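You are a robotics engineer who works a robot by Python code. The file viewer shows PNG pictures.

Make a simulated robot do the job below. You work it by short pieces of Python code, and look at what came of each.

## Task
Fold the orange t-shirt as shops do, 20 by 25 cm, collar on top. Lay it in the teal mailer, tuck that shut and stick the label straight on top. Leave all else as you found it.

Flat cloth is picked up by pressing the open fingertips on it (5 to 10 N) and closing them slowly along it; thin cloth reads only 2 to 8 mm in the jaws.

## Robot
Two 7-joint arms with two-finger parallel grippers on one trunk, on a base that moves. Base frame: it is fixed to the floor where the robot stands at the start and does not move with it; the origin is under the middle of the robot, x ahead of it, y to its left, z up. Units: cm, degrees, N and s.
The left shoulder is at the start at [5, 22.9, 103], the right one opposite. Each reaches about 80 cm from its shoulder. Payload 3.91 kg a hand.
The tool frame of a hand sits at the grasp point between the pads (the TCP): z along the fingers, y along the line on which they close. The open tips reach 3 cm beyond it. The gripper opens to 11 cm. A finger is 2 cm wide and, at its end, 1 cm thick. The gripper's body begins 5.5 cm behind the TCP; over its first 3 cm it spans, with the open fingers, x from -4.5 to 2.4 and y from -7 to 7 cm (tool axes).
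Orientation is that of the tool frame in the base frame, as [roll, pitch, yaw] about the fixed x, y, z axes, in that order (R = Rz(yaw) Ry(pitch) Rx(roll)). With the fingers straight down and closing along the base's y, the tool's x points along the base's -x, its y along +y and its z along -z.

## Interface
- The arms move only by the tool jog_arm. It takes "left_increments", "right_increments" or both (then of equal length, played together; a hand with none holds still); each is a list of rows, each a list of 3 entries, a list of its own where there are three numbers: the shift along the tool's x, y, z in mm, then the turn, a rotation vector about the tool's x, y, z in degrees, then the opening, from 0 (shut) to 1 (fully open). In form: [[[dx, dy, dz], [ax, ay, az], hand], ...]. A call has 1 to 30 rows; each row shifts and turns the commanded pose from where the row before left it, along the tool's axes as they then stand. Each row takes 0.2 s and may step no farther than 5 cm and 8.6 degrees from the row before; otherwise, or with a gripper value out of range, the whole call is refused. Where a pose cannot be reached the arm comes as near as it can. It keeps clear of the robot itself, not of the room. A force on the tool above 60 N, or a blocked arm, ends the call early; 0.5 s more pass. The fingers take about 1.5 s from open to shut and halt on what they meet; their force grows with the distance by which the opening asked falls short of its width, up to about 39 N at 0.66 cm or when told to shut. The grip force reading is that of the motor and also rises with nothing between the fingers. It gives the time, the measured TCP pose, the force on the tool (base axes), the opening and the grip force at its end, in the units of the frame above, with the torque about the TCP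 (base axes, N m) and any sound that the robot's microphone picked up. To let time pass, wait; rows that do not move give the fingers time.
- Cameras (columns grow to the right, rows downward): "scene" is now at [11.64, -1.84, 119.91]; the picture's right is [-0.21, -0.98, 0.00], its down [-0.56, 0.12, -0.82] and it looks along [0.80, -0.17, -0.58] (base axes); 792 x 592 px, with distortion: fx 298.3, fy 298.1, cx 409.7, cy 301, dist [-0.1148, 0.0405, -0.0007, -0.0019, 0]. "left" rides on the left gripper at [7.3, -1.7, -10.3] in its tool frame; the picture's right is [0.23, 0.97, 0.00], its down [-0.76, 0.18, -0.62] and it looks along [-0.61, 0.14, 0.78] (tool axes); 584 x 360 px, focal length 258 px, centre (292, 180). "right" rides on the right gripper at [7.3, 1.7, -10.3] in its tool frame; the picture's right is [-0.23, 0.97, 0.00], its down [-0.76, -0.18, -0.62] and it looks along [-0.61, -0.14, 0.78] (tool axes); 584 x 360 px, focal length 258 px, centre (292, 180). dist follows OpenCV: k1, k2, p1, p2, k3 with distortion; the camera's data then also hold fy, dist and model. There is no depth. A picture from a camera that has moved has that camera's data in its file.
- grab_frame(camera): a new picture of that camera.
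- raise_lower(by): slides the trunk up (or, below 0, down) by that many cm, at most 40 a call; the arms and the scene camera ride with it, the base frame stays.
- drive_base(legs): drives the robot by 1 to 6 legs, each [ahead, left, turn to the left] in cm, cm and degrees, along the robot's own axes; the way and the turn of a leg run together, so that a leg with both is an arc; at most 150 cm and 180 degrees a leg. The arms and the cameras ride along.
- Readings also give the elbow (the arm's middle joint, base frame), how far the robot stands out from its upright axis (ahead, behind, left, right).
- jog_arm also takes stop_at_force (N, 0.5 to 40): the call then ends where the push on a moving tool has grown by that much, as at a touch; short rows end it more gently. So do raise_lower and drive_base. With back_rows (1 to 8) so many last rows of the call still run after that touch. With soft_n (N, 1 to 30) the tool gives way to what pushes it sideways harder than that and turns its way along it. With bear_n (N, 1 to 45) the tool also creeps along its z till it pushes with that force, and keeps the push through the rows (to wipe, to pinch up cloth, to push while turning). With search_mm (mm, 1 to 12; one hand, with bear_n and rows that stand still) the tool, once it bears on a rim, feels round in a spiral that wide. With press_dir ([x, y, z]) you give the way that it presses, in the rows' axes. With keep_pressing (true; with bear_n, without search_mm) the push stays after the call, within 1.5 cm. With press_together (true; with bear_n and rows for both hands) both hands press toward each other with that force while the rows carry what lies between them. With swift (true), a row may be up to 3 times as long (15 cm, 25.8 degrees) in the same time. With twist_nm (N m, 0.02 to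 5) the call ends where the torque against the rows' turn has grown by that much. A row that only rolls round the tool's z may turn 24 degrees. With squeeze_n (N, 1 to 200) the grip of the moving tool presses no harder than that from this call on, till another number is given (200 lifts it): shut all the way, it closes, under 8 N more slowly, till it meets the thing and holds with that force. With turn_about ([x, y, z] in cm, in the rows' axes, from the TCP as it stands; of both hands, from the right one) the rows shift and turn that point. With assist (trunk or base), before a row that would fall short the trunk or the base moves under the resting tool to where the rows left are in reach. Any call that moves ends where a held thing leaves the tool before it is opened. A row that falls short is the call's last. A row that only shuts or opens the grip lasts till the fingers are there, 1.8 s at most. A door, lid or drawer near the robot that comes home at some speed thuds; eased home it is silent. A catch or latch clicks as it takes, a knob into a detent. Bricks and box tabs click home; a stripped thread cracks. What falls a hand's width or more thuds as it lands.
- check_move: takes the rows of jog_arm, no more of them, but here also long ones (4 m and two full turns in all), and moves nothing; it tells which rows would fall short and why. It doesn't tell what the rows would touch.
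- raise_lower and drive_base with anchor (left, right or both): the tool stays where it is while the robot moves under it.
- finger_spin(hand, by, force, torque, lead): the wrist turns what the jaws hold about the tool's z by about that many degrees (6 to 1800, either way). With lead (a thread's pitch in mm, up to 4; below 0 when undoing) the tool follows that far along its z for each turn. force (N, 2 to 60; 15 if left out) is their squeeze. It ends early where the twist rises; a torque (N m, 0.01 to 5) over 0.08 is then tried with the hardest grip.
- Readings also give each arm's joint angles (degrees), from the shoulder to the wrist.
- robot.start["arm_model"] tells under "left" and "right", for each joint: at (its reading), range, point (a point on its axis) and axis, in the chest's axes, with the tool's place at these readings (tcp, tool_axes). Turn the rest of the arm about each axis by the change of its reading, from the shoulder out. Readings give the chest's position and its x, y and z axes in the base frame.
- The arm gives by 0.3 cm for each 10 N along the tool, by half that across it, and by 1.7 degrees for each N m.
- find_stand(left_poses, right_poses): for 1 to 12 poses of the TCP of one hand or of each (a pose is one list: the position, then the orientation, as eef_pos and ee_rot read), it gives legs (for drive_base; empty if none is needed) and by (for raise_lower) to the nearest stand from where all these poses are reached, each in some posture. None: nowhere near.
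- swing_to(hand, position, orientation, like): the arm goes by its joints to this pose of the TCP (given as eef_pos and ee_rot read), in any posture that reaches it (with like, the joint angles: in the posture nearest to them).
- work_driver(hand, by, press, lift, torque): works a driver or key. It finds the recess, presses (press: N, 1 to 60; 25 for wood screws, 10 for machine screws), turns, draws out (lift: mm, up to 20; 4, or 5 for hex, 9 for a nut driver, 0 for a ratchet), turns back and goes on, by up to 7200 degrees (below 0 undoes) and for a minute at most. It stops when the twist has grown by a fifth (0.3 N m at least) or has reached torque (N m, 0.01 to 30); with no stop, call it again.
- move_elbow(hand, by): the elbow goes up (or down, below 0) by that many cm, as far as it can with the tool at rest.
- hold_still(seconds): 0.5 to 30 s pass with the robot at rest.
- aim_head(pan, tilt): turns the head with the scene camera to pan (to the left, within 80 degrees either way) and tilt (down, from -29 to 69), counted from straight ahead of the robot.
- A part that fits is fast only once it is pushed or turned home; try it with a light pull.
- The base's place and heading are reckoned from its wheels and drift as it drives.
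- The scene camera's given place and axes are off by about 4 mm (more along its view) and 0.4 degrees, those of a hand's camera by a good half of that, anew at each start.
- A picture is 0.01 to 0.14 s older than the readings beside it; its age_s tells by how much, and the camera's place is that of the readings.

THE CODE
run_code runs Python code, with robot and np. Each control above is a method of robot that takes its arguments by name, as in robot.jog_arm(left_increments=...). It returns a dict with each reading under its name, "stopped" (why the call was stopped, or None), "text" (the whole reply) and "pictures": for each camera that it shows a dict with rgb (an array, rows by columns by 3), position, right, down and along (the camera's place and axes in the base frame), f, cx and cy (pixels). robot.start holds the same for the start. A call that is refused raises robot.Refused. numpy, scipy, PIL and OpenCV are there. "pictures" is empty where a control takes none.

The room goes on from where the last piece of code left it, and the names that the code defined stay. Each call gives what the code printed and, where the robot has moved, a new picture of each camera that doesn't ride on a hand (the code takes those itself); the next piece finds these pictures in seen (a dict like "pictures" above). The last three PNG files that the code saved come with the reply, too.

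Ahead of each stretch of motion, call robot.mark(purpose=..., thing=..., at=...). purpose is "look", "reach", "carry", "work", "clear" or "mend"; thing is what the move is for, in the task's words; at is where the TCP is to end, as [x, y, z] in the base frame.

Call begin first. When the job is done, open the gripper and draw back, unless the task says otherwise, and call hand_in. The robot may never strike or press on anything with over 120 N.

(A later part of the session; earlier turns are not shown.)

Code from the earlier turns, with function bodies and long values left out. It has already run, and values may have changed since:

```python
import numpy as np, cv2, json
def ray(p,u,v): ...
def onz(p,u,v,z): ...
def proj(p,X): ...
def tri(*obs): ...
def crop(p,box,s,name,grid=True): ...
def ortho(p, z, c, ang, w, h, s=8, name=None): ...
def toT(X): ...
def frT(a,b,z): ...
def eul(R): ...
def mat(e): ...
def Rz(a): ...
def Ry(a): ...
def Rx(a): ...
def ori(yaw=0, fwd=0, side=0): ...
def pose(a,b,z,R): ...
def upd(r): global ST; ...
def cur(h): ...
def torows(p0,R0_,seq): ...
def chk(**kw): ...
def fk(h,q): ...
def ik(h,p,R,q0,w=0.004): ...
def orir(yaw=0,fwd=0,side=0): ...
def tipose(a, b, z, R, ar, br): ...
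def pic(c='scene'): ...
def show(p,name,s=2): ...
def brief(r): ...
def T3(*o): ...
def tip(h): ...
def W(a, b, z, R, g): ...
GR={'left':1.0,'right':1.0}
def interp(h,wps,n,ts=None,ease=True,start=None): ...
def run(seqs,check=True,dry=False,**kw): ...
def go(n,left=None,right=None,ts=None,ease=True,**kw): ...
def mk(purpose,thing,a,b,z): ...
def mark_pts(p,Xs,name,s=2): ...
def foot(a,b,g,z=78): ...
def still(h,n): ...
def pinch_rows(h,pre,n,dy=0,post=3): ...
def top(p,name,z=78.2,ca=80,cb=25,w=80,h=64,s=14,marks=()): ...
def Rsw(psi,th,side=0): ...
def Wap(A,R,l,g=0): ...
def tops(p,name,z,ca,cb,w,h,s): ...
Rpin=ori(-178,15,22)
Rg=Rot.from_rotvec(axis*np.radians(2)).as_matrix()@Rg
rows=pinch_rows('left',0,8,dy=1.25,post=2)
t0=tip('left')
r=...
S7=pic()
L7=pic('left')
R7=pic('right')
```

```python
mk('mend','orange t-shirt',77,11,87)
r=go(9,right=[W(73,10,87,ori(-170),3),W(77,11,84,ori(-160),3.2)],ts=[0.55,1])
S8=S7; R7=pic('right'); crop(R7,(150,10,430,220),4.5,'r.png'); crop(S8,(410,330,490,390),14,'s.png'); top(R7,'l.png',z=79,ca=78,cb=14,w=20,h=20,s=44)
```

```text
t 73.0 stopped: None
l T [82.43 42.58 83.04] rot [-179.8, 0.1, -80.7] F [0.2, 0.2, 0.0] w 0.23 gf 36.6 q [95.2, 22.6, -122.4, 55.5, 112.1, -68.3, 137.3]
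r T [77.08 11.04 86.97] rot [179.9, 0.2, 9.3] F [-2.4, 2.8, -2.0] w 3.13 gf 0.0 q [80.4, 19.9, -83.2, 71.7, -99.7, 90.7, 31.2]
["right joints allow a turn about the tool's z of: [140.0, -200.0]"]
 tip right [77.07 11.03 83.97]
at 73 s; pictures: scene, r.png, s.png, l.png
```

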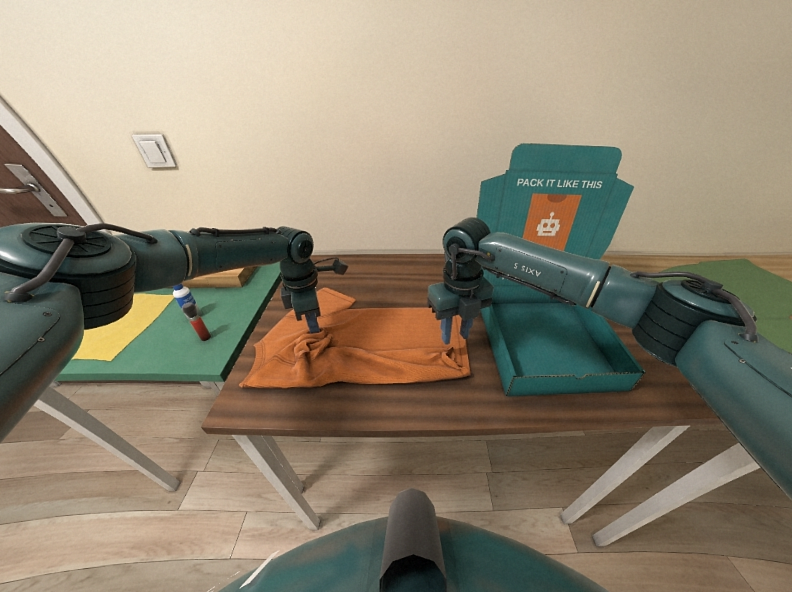

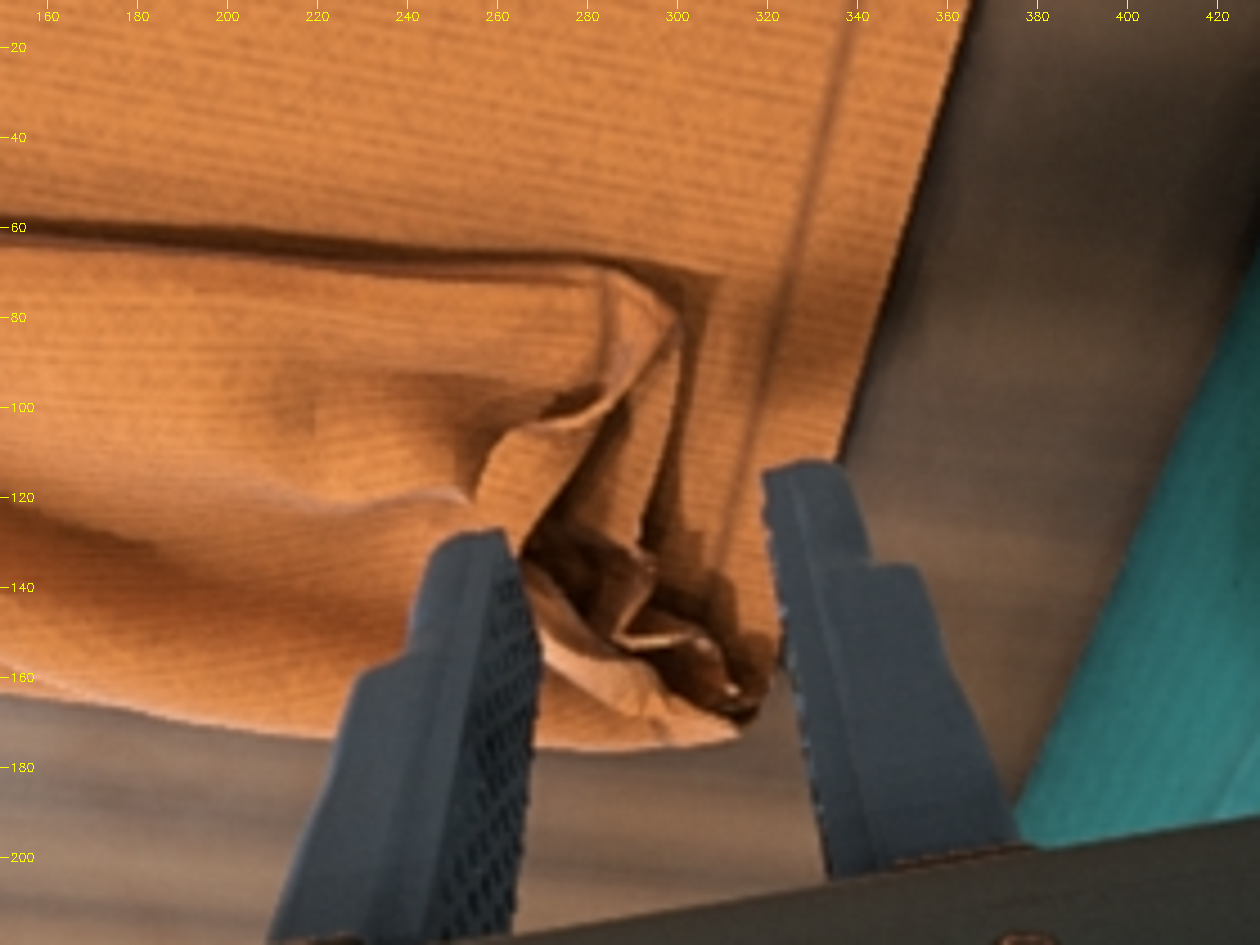

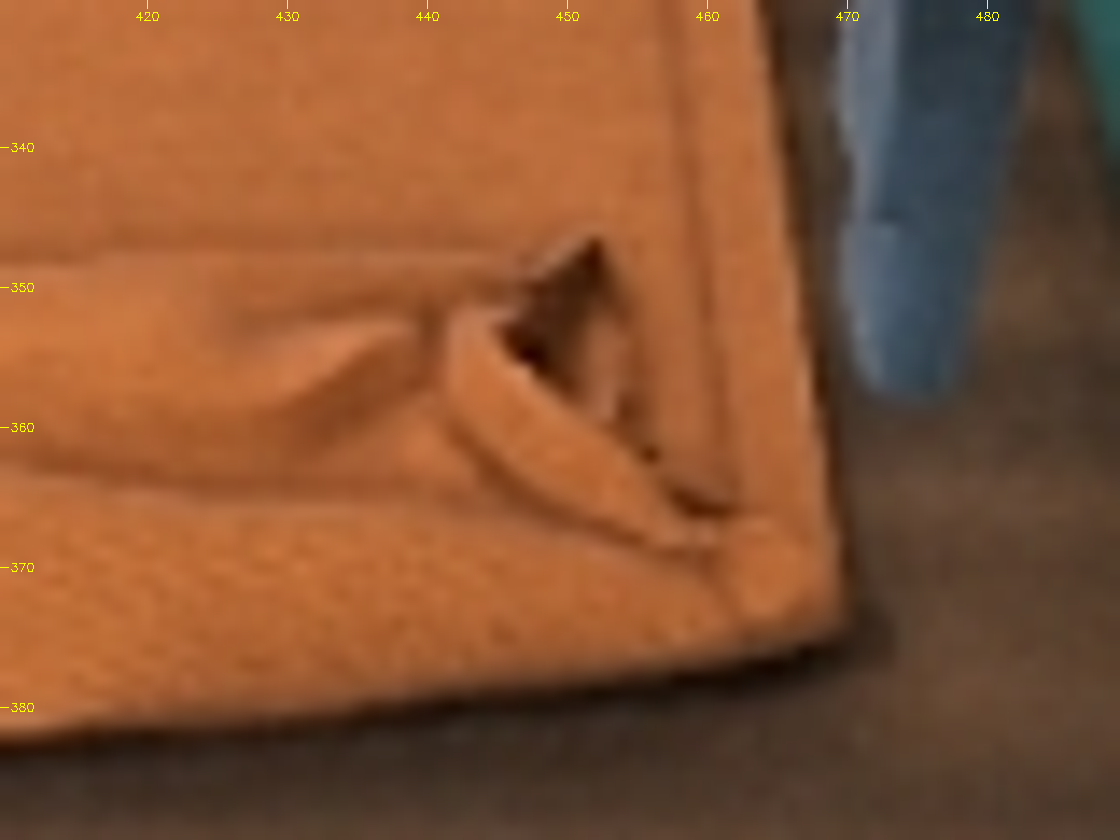

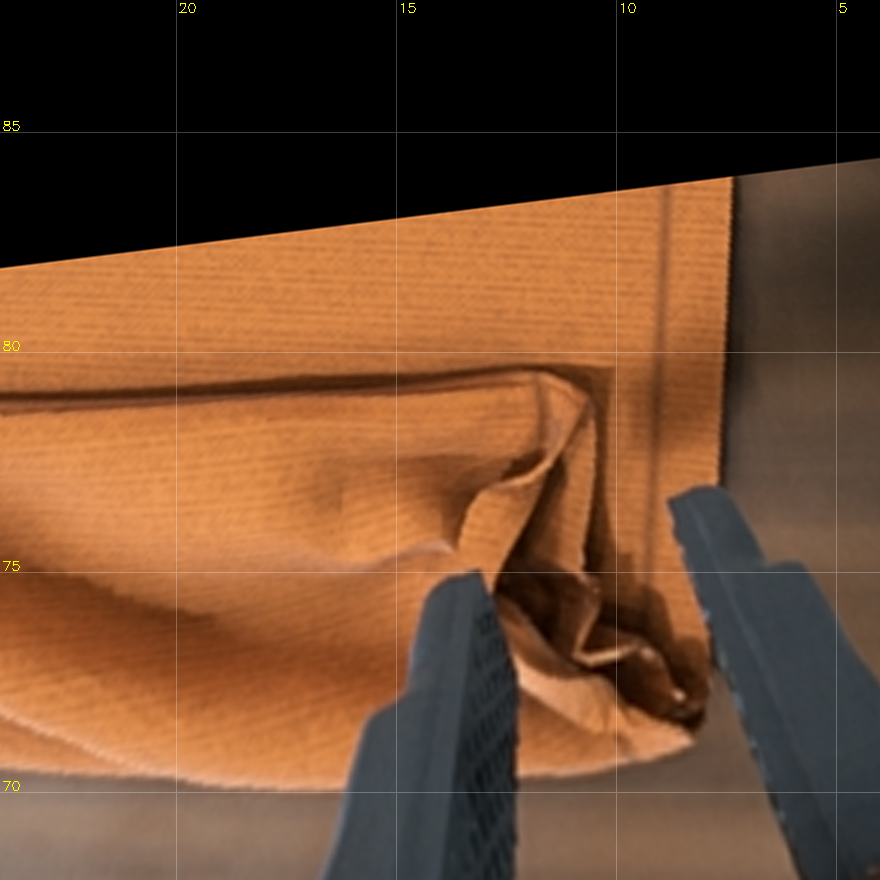

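```python
c,e=T3((S8,452,346.5),(R7,300,80)); print(c,e, T3((S8,446.5,348.5),(R7,284,69)))
def Rroll(psi,deg,fw=0):
    R=ori(psi); # deg>0 lowers the +y finger
    return R@Rx(deg)
Rg=Rroll(-125,3); print(toT(Rg[:,1]))
y=toT(Rg[:,1]); cc=np.array([79.0,11.0,0])-y*(2.3-1.6)
mk('mend','orange t-shirt',cc[0],cc[1],81.8)
r=go(8,right=[W(cc[0]+0.2,cc[1],81.3,Rg,3.2),W(cc[0],cc[1],78.75,Rg,3.2)],ts=[0.55,1])
R7=pic('right'); crop(R7,(150,10,430,220),4.5,'r.png')
```

```text
[79.13 10.92 79.4 ] [0.27, 0.27] (array([79.44, 12.05, 78.42]), [0.25, 0.25])
[ 0.82 -0.57 -0.05]
too fast right 8.585251218057085 10.073558058401684
at 73 s; pictures: r.png
```

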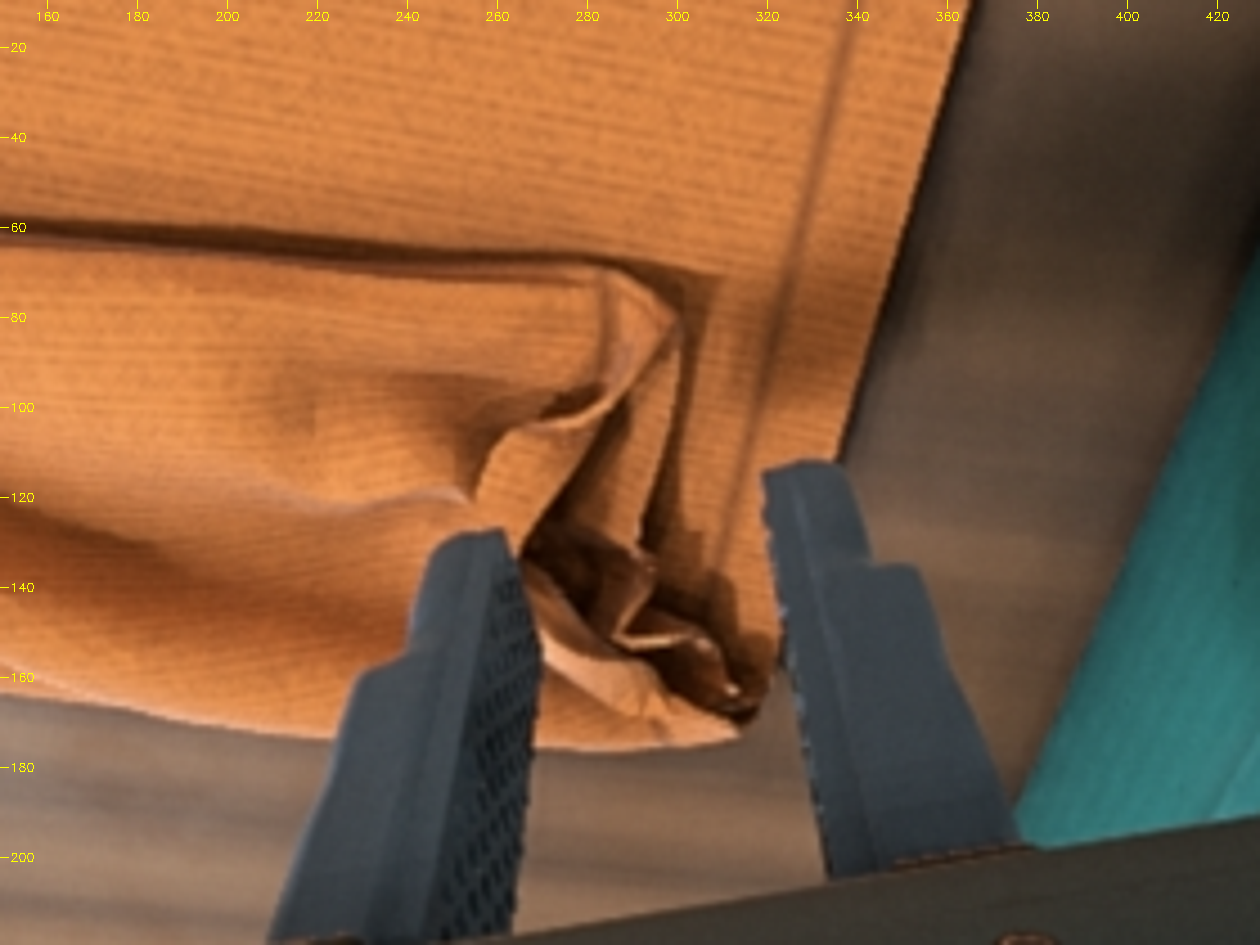

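```python
def go(n,left=None,right=None,ts=None,ease=True,**kw):
    for k in range(n,61):
        seqs={h:interp(h,w,k,ts,ease) for h,w in(('left',left),('right',right)) if w}
        ok=True
        for h,s in seqs.items():
            rw=torows(*cur(h),s)
            if max(np.linalg.norm(x[0]) for x in rw)>48 or max(np.linalg.norm(x[1]) for x in rw)>8.4: ok=False
        if ok: break
    return run(seqs,**kw)
r=go(8,right=[W(cc[0]+0.2,cc[1],81.3,Rg,3.2),W(cc[0],cc[1],78.75,Rg,3.2)],ts=[0.6,1])
R7=pic('right'); crop(R7,(150,10,430,220),4.5,'r.png')
```

```text
t 75.2 stopped: None
l T [82.43 42.58 83.04] rot [-179.8, 0.1, -80.7] F [0.0, 0.3, 0.1] w 0.23 gf 36.8 q [95.2, 22.6, -122.4, 55.5, 112.1, -68.3, 137.3]
r T [78.51 11.32 81.77] rot [-177.1, 0.0, 44.3] F [-2.0, 2.6, -1.2] w 3.13 gf 0.0 q [76.6, 16.1, -85.3, 61.4, -98.8, 85.1, -9.9]
["right joints allow a turn about the tool's z of: [180.0, -160.0]"]
 tip right [78.38 11.41 78.77]
at 75 s; pictures: scene, r.png
```

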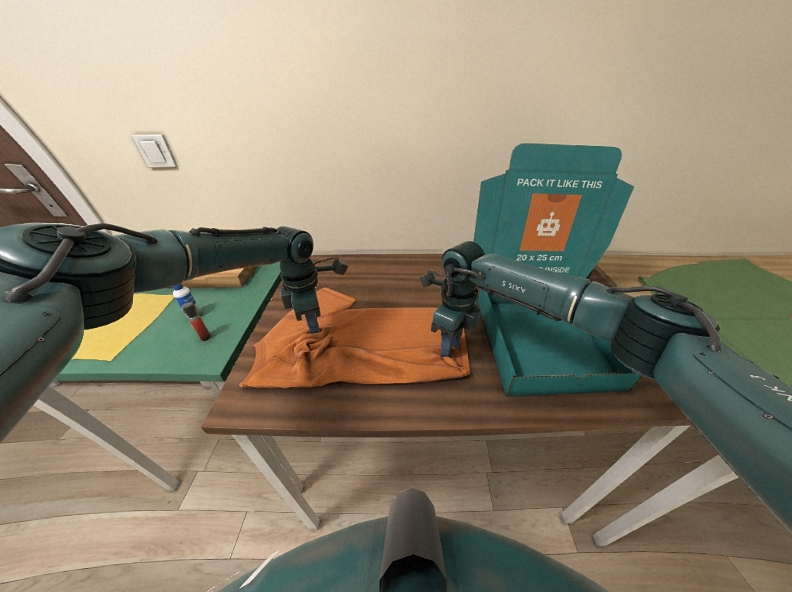

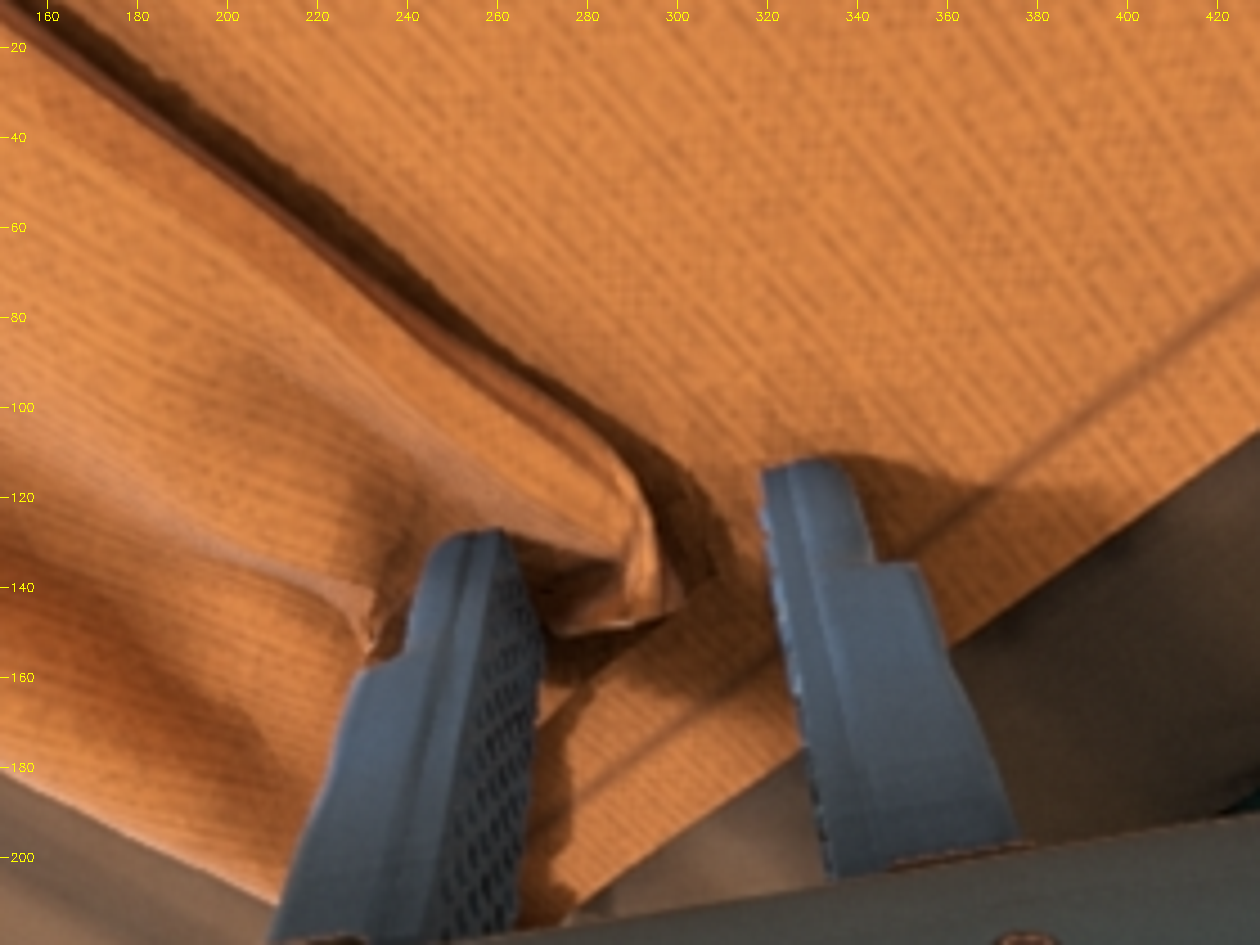

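```python
r=robot.jog_arm(right_increments=pinch_rows('right',0,8,dy=-1.25,post=2)); upd(r); GR['right']=0; print(r['right_grip_width'],r['right_finger_force'],r['right_wrist_force'],tip('right'))
mk('mend','orange t-shirt',59,43,95)
RL=ori(105); RR=ori(-118)
r=go(18,left=[W(79,42.8,85,ori(108),0),W(70,43,91.5,RL,0),W(59.5,43,92.7,RL,0)],right=[W(75.5,11.3,81.8,ori(-123),0),W(69.5,9.5,84,RR,0),W(63.3,8.6,84,RR,0)],ts=[0.25,0.6,1])
S7=pic();L7=pic('left');R7=pic('right')
top(S7,'s.png',z=78.5,ca=76,cb=30,w=64,h=48,s=18); show(L7,'l.png'); show(R7,'r.png')
```

```text
0.26 17.9 [-1.9, 2.4, -1.2] [77.42 12.13 78.83]
t 81.3 stopped: None
l T [59.47 43.03 95.58] rot [-179.5, -0.2, -85.7] F [0.4, -0.5, -0.1] w 0.23 gf 36.6 q [127.3, 54.2, -126.1, 123.9, 104.8, -74.8, 165.9]
r T [63.23  8.65 87.02] rot [179.8, -0.3, 51.1] F [-1.8, 3.2, -1.2] w 0.26 gf 17.9 q [78.1, 37.3, -85.2, 111.3, -99.9, 90.9, 11.7]
["left joints allow a turn about the tool's z of: [340.0, -10.0]", "right joints allow a turn about the tool's z of: [160.0, -180.0]"]
 tip left [59.5  43.02 92.58]
 tip right [63.25  8.66 84.02]
at 81 s; pictures: scene, s.png, l.png, r.png
```

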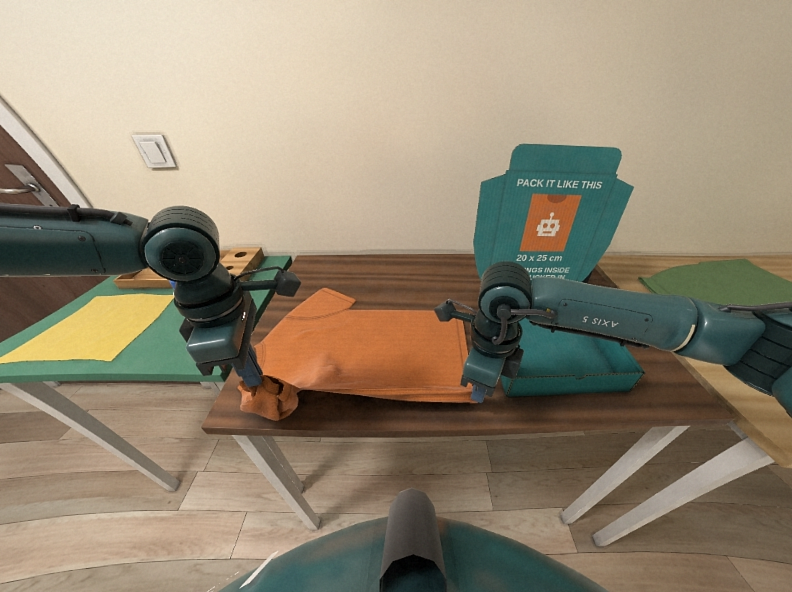

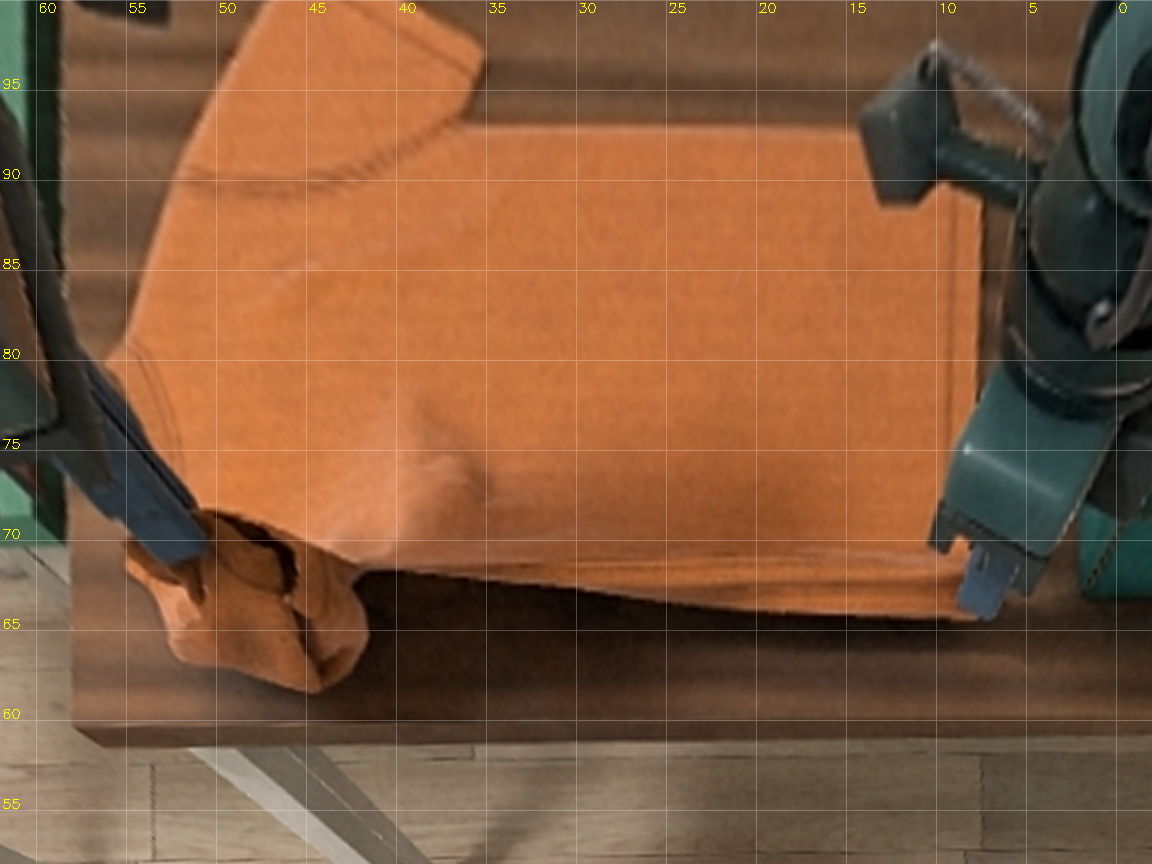

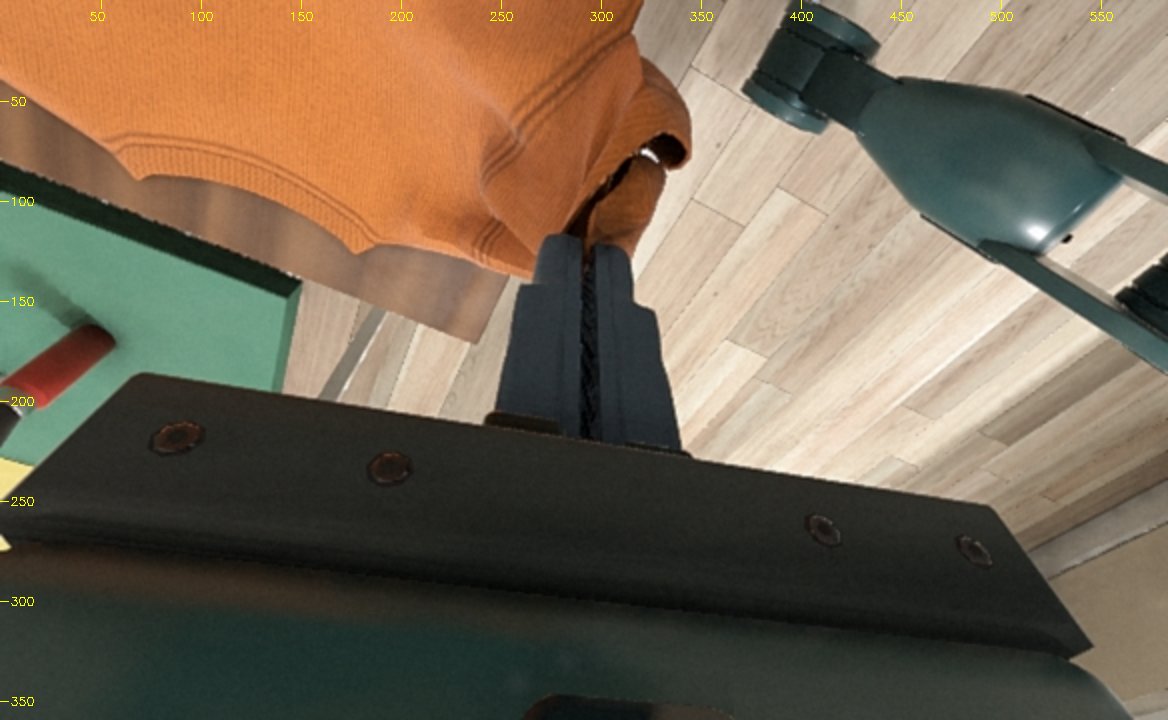

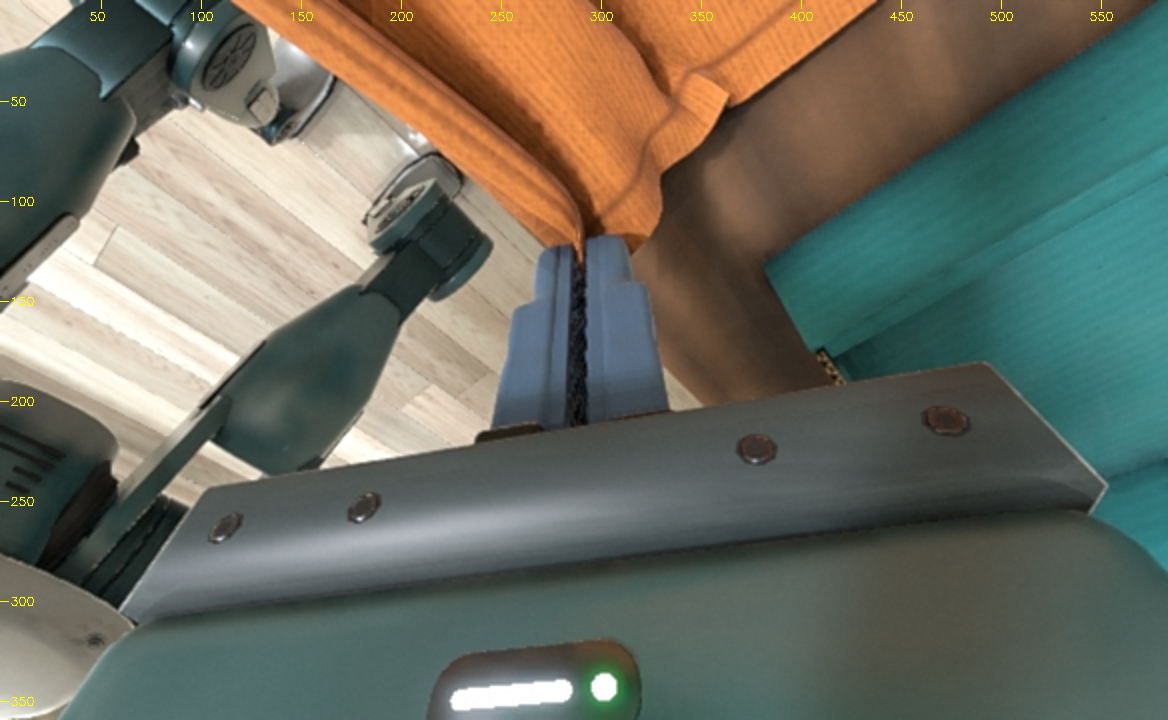

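```python
crop(S7,(225,340,355,430),10,'s.png'); crop(L7,(190,0,370,150),7,'l.png')
```

```text
at 81 s; pictures: s.png, l.png
```

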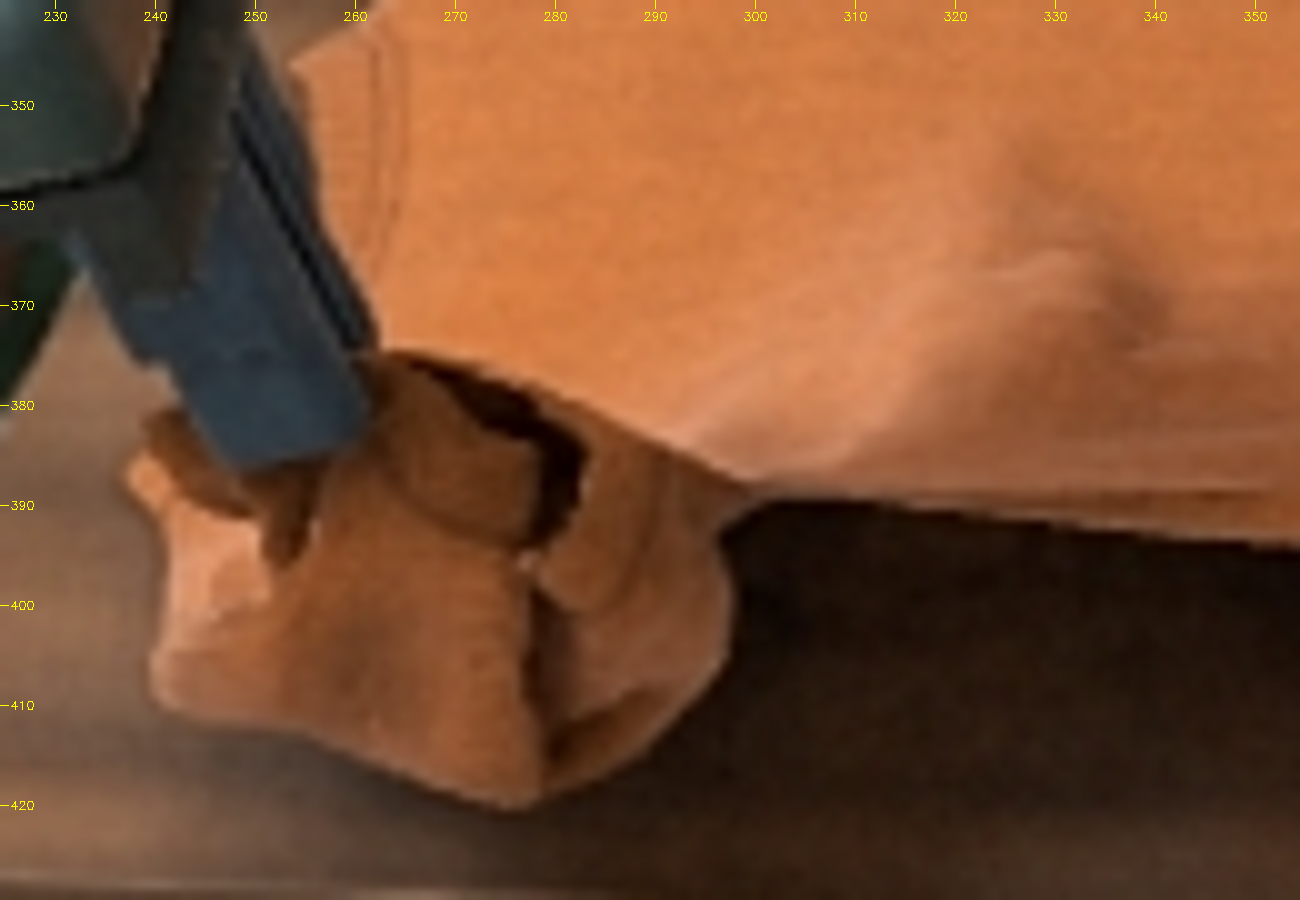

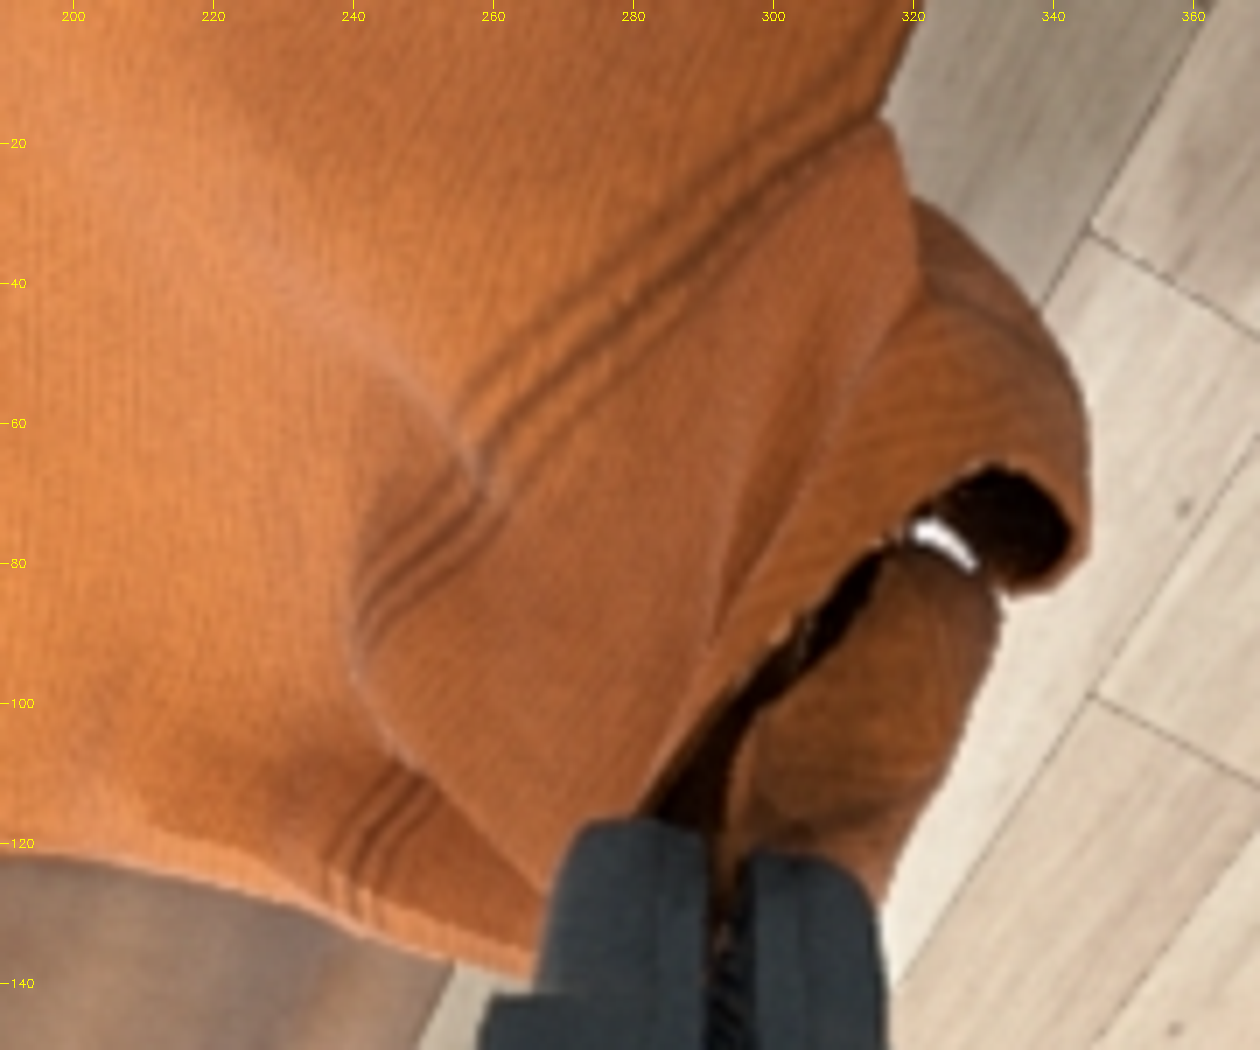

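```python
print('armpit',T3((S7,298,389),(L7,315,17)))
print('cuff lower',T3((S7,279,398),(L7,336,84)), T3((S7,283,388),(L7,331,67)))
print('white',T3((S7,277,396),(L7,324,77)))
print('neckN',T3((S7,237,386),(L7,179,126)))
print('shoulder seam',[toT(onz(L7,241,131,z)) for z in (78.5,80,82,84)])
print('bag corners',[toT(onz(S7,240,407,z)) for z in (78.5,80,82,84,86)],[toT(onz(S7,277,420,z)) for z in (78.5,80,82,84,86)])
print('grip px',proj(S7,frT(*tip('left'))))
```

```text
armpit (array([61.1 , 37.6 , 88.94]), [0.11, 0.11])
cuff lower (array([58.47, 39.61, 90.25]), [0.1, 0.1]) (array([59.48, 38.89, 91.34]), [0.02, 0.02])
white (array([59.11, 39.95, 89.84]), [0.17, 0.17])
neckN (array([68.13, 54.47, 79.25]), [0.12, 0.12])
shoulder seam [array([61.7 , 51.97, 78.5 ]), array([61.77, 51.12, 80.  ]), array([61.86, 49.99, 82.  ]), array([61.96, 48.86, 84.  ])]
bag corners [array([63.98, 52.43, 78.5 ]), array([63.06, 51.45, 80.  ]), array([61.84, 50.14, 82.  ]), array([60.61, 48.83, 84.  ]), array([59.38, 47.52, 86.  ])] [array([61.59, 44.38, 78.5 ]), array([60.74, 43.64, 80.  ]), array([59.62, 42.66, 82.  ]), array([58.49, 41.68, 84.  ]), array([57.36, 40.7 , 86.  ])]
grip px [[253.23 381.97]]
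at 81 s; pictures: none, as the robot has not moved
```

```python
mk('mend','orange t-shirt',59.5,45,95)
tl=tip('left');tr=tip('right')
r=go(8,left=[W(tl[0],tl[1]+2.2,tl[2]-0.3,RL,0)],right=[W(tr[0],tr[1]-1.0,tr[2],RR,0)],squeeze_n=2)
S7=pic();L7=pic('left')
crop(S7,(205,340,355,440),8,'s.png'); crop(L7,(190,0,400,170),6,'l.png')
```

```text
t 83.3 stopped: None
l T [59.52 45.22 95.26] rot [179.9, 0.0, -86.1] F [-0.1, -1.6, -0.5] w 0.32 gf 3.6 q [127.5, 58.0, -127.0, 123.3, 103.9, -76.6, 161.8]
r T [63.29  7.62 87.03] rot [-179.9, 0.0, 51.4] F [-1.8, 4.2, -1.1] w 0.29 gf 17.6 q [78.0, 39.0, -85.0, 111.6, -99.5, 90.9, 10.1]
["left joints allow a turn about the tool's z of: [330.0, -10.0]", "right joints allow a turn about the tool's z of: [160.0, -180.0]"]
 tip left [59.52 45.22 92.26]
 tip right [63.29  7.63 84.03]
at 84 s; pictures: scene, s.png, l.png
```

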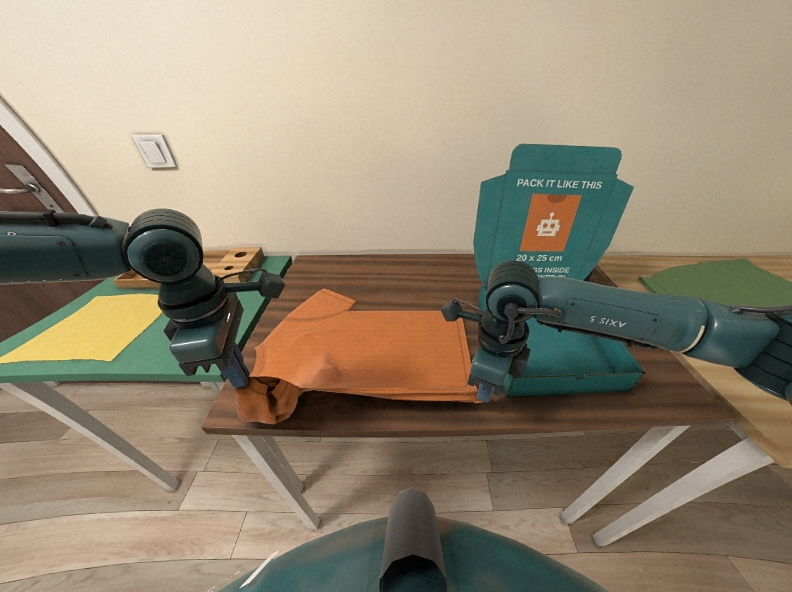

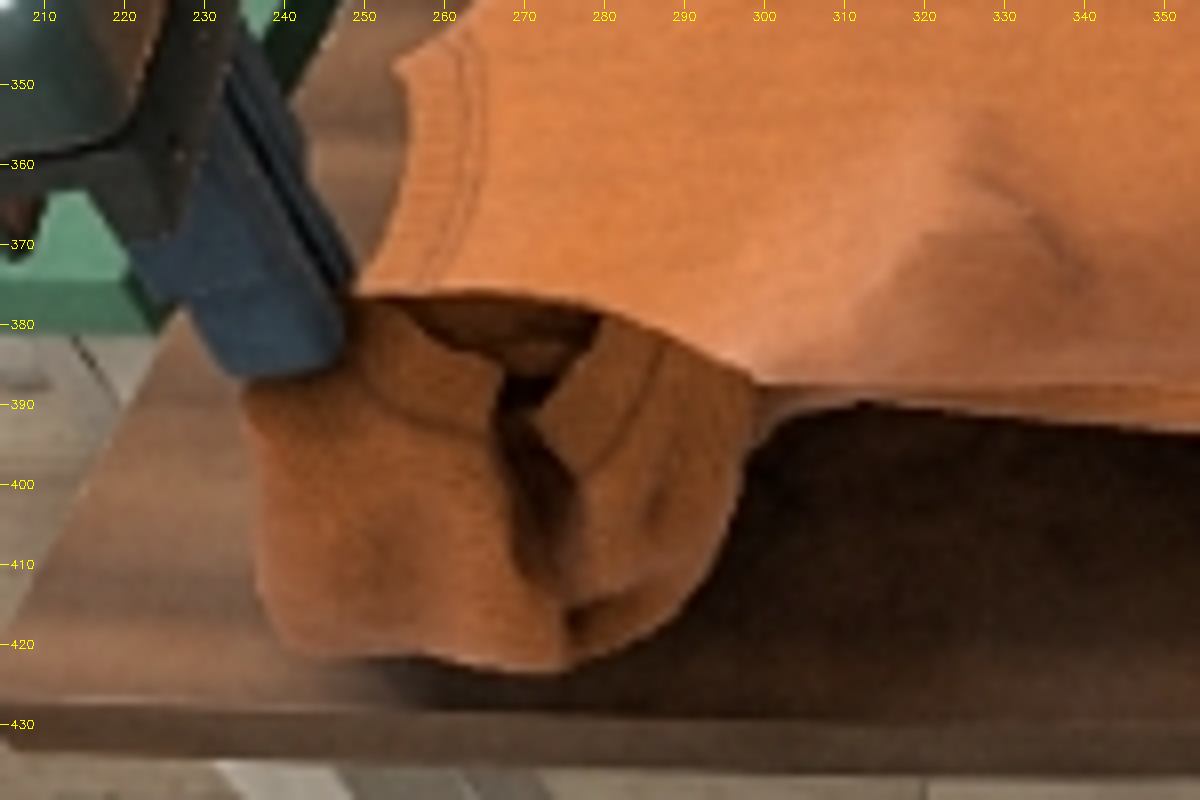

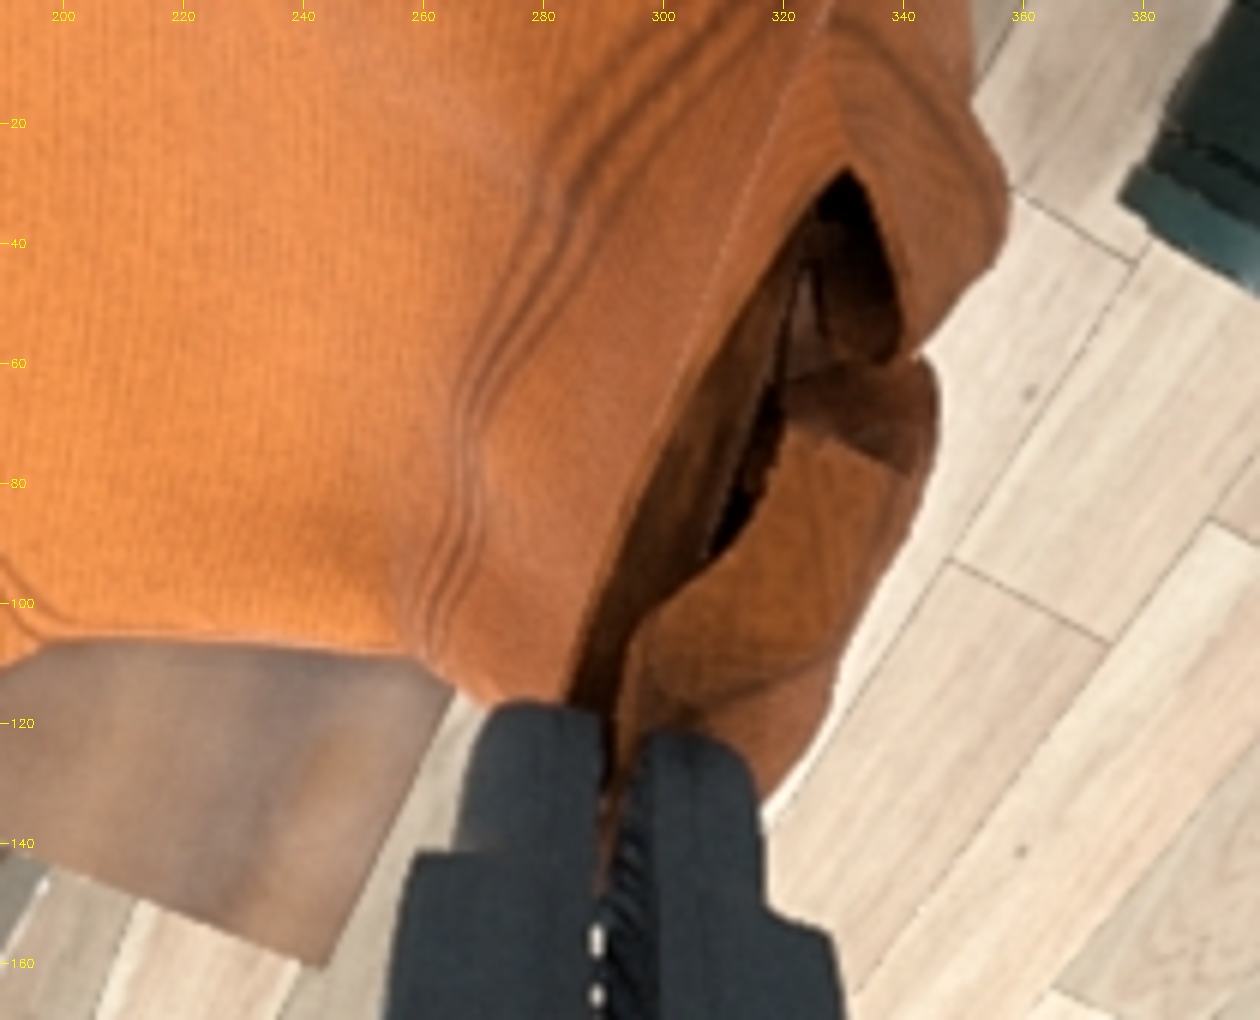

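```python
mk('work','orange t-shirt',78.6,40.3,82.8)
r=go(20,left=[W(58.5,41.3,89,RL,0),W(65,41,91,RL,0),W(72.5,40.8,87,ori(110),0),W(78.3,40.5,80,ori(115),0)],
       right=[W(62.3,8.7,82.8,RR,0),W(65.3,8.7,83.6,RR,0),W(68.3,8.7,82.2,RR,0),W(70.6,8.7,79.4,RR,0)],ts=[0.22,0.48,0.74,1],squeeze_n=200)
S7=pic();L7=pic('left');R7=pic('right')
top(S7,'s.png',z=78.5,ca=76,cb=30,w=64,h=48,s=18); show(L7,'l.png'); show(R7,'r.png')
```

```text
t 88.1 stopped: None
l T [78.22 40.55 82.97] rot [179.9, 0.4, -76.0] F [0.0, 0.1, 0.0] w 0.23 gf 38.7 q [99.0, 26.5, -124.5, 71.4, 108.8, -64.9, 152.7]
r T [70.56  8.64 82.33] rot [-179.9, 0.1, 51.4] F [-2.0, 2.8, -1.4] w 0.26 gf 17.9 q [75.2, 30.5, -86.8, 90.9, -102.8, 86.0, -1.5]
["left joints allow a turn about the tool's z of: [320.0, -20.0]", "right joints allow a turn about the tool's z of: [190.0, -170.0]"]
 tip left [78.2  40.57 79.97]
 tip right [70.55  8.64 79.33]
at 88 s; pictures: scene, s.png, l.png, r.png
```

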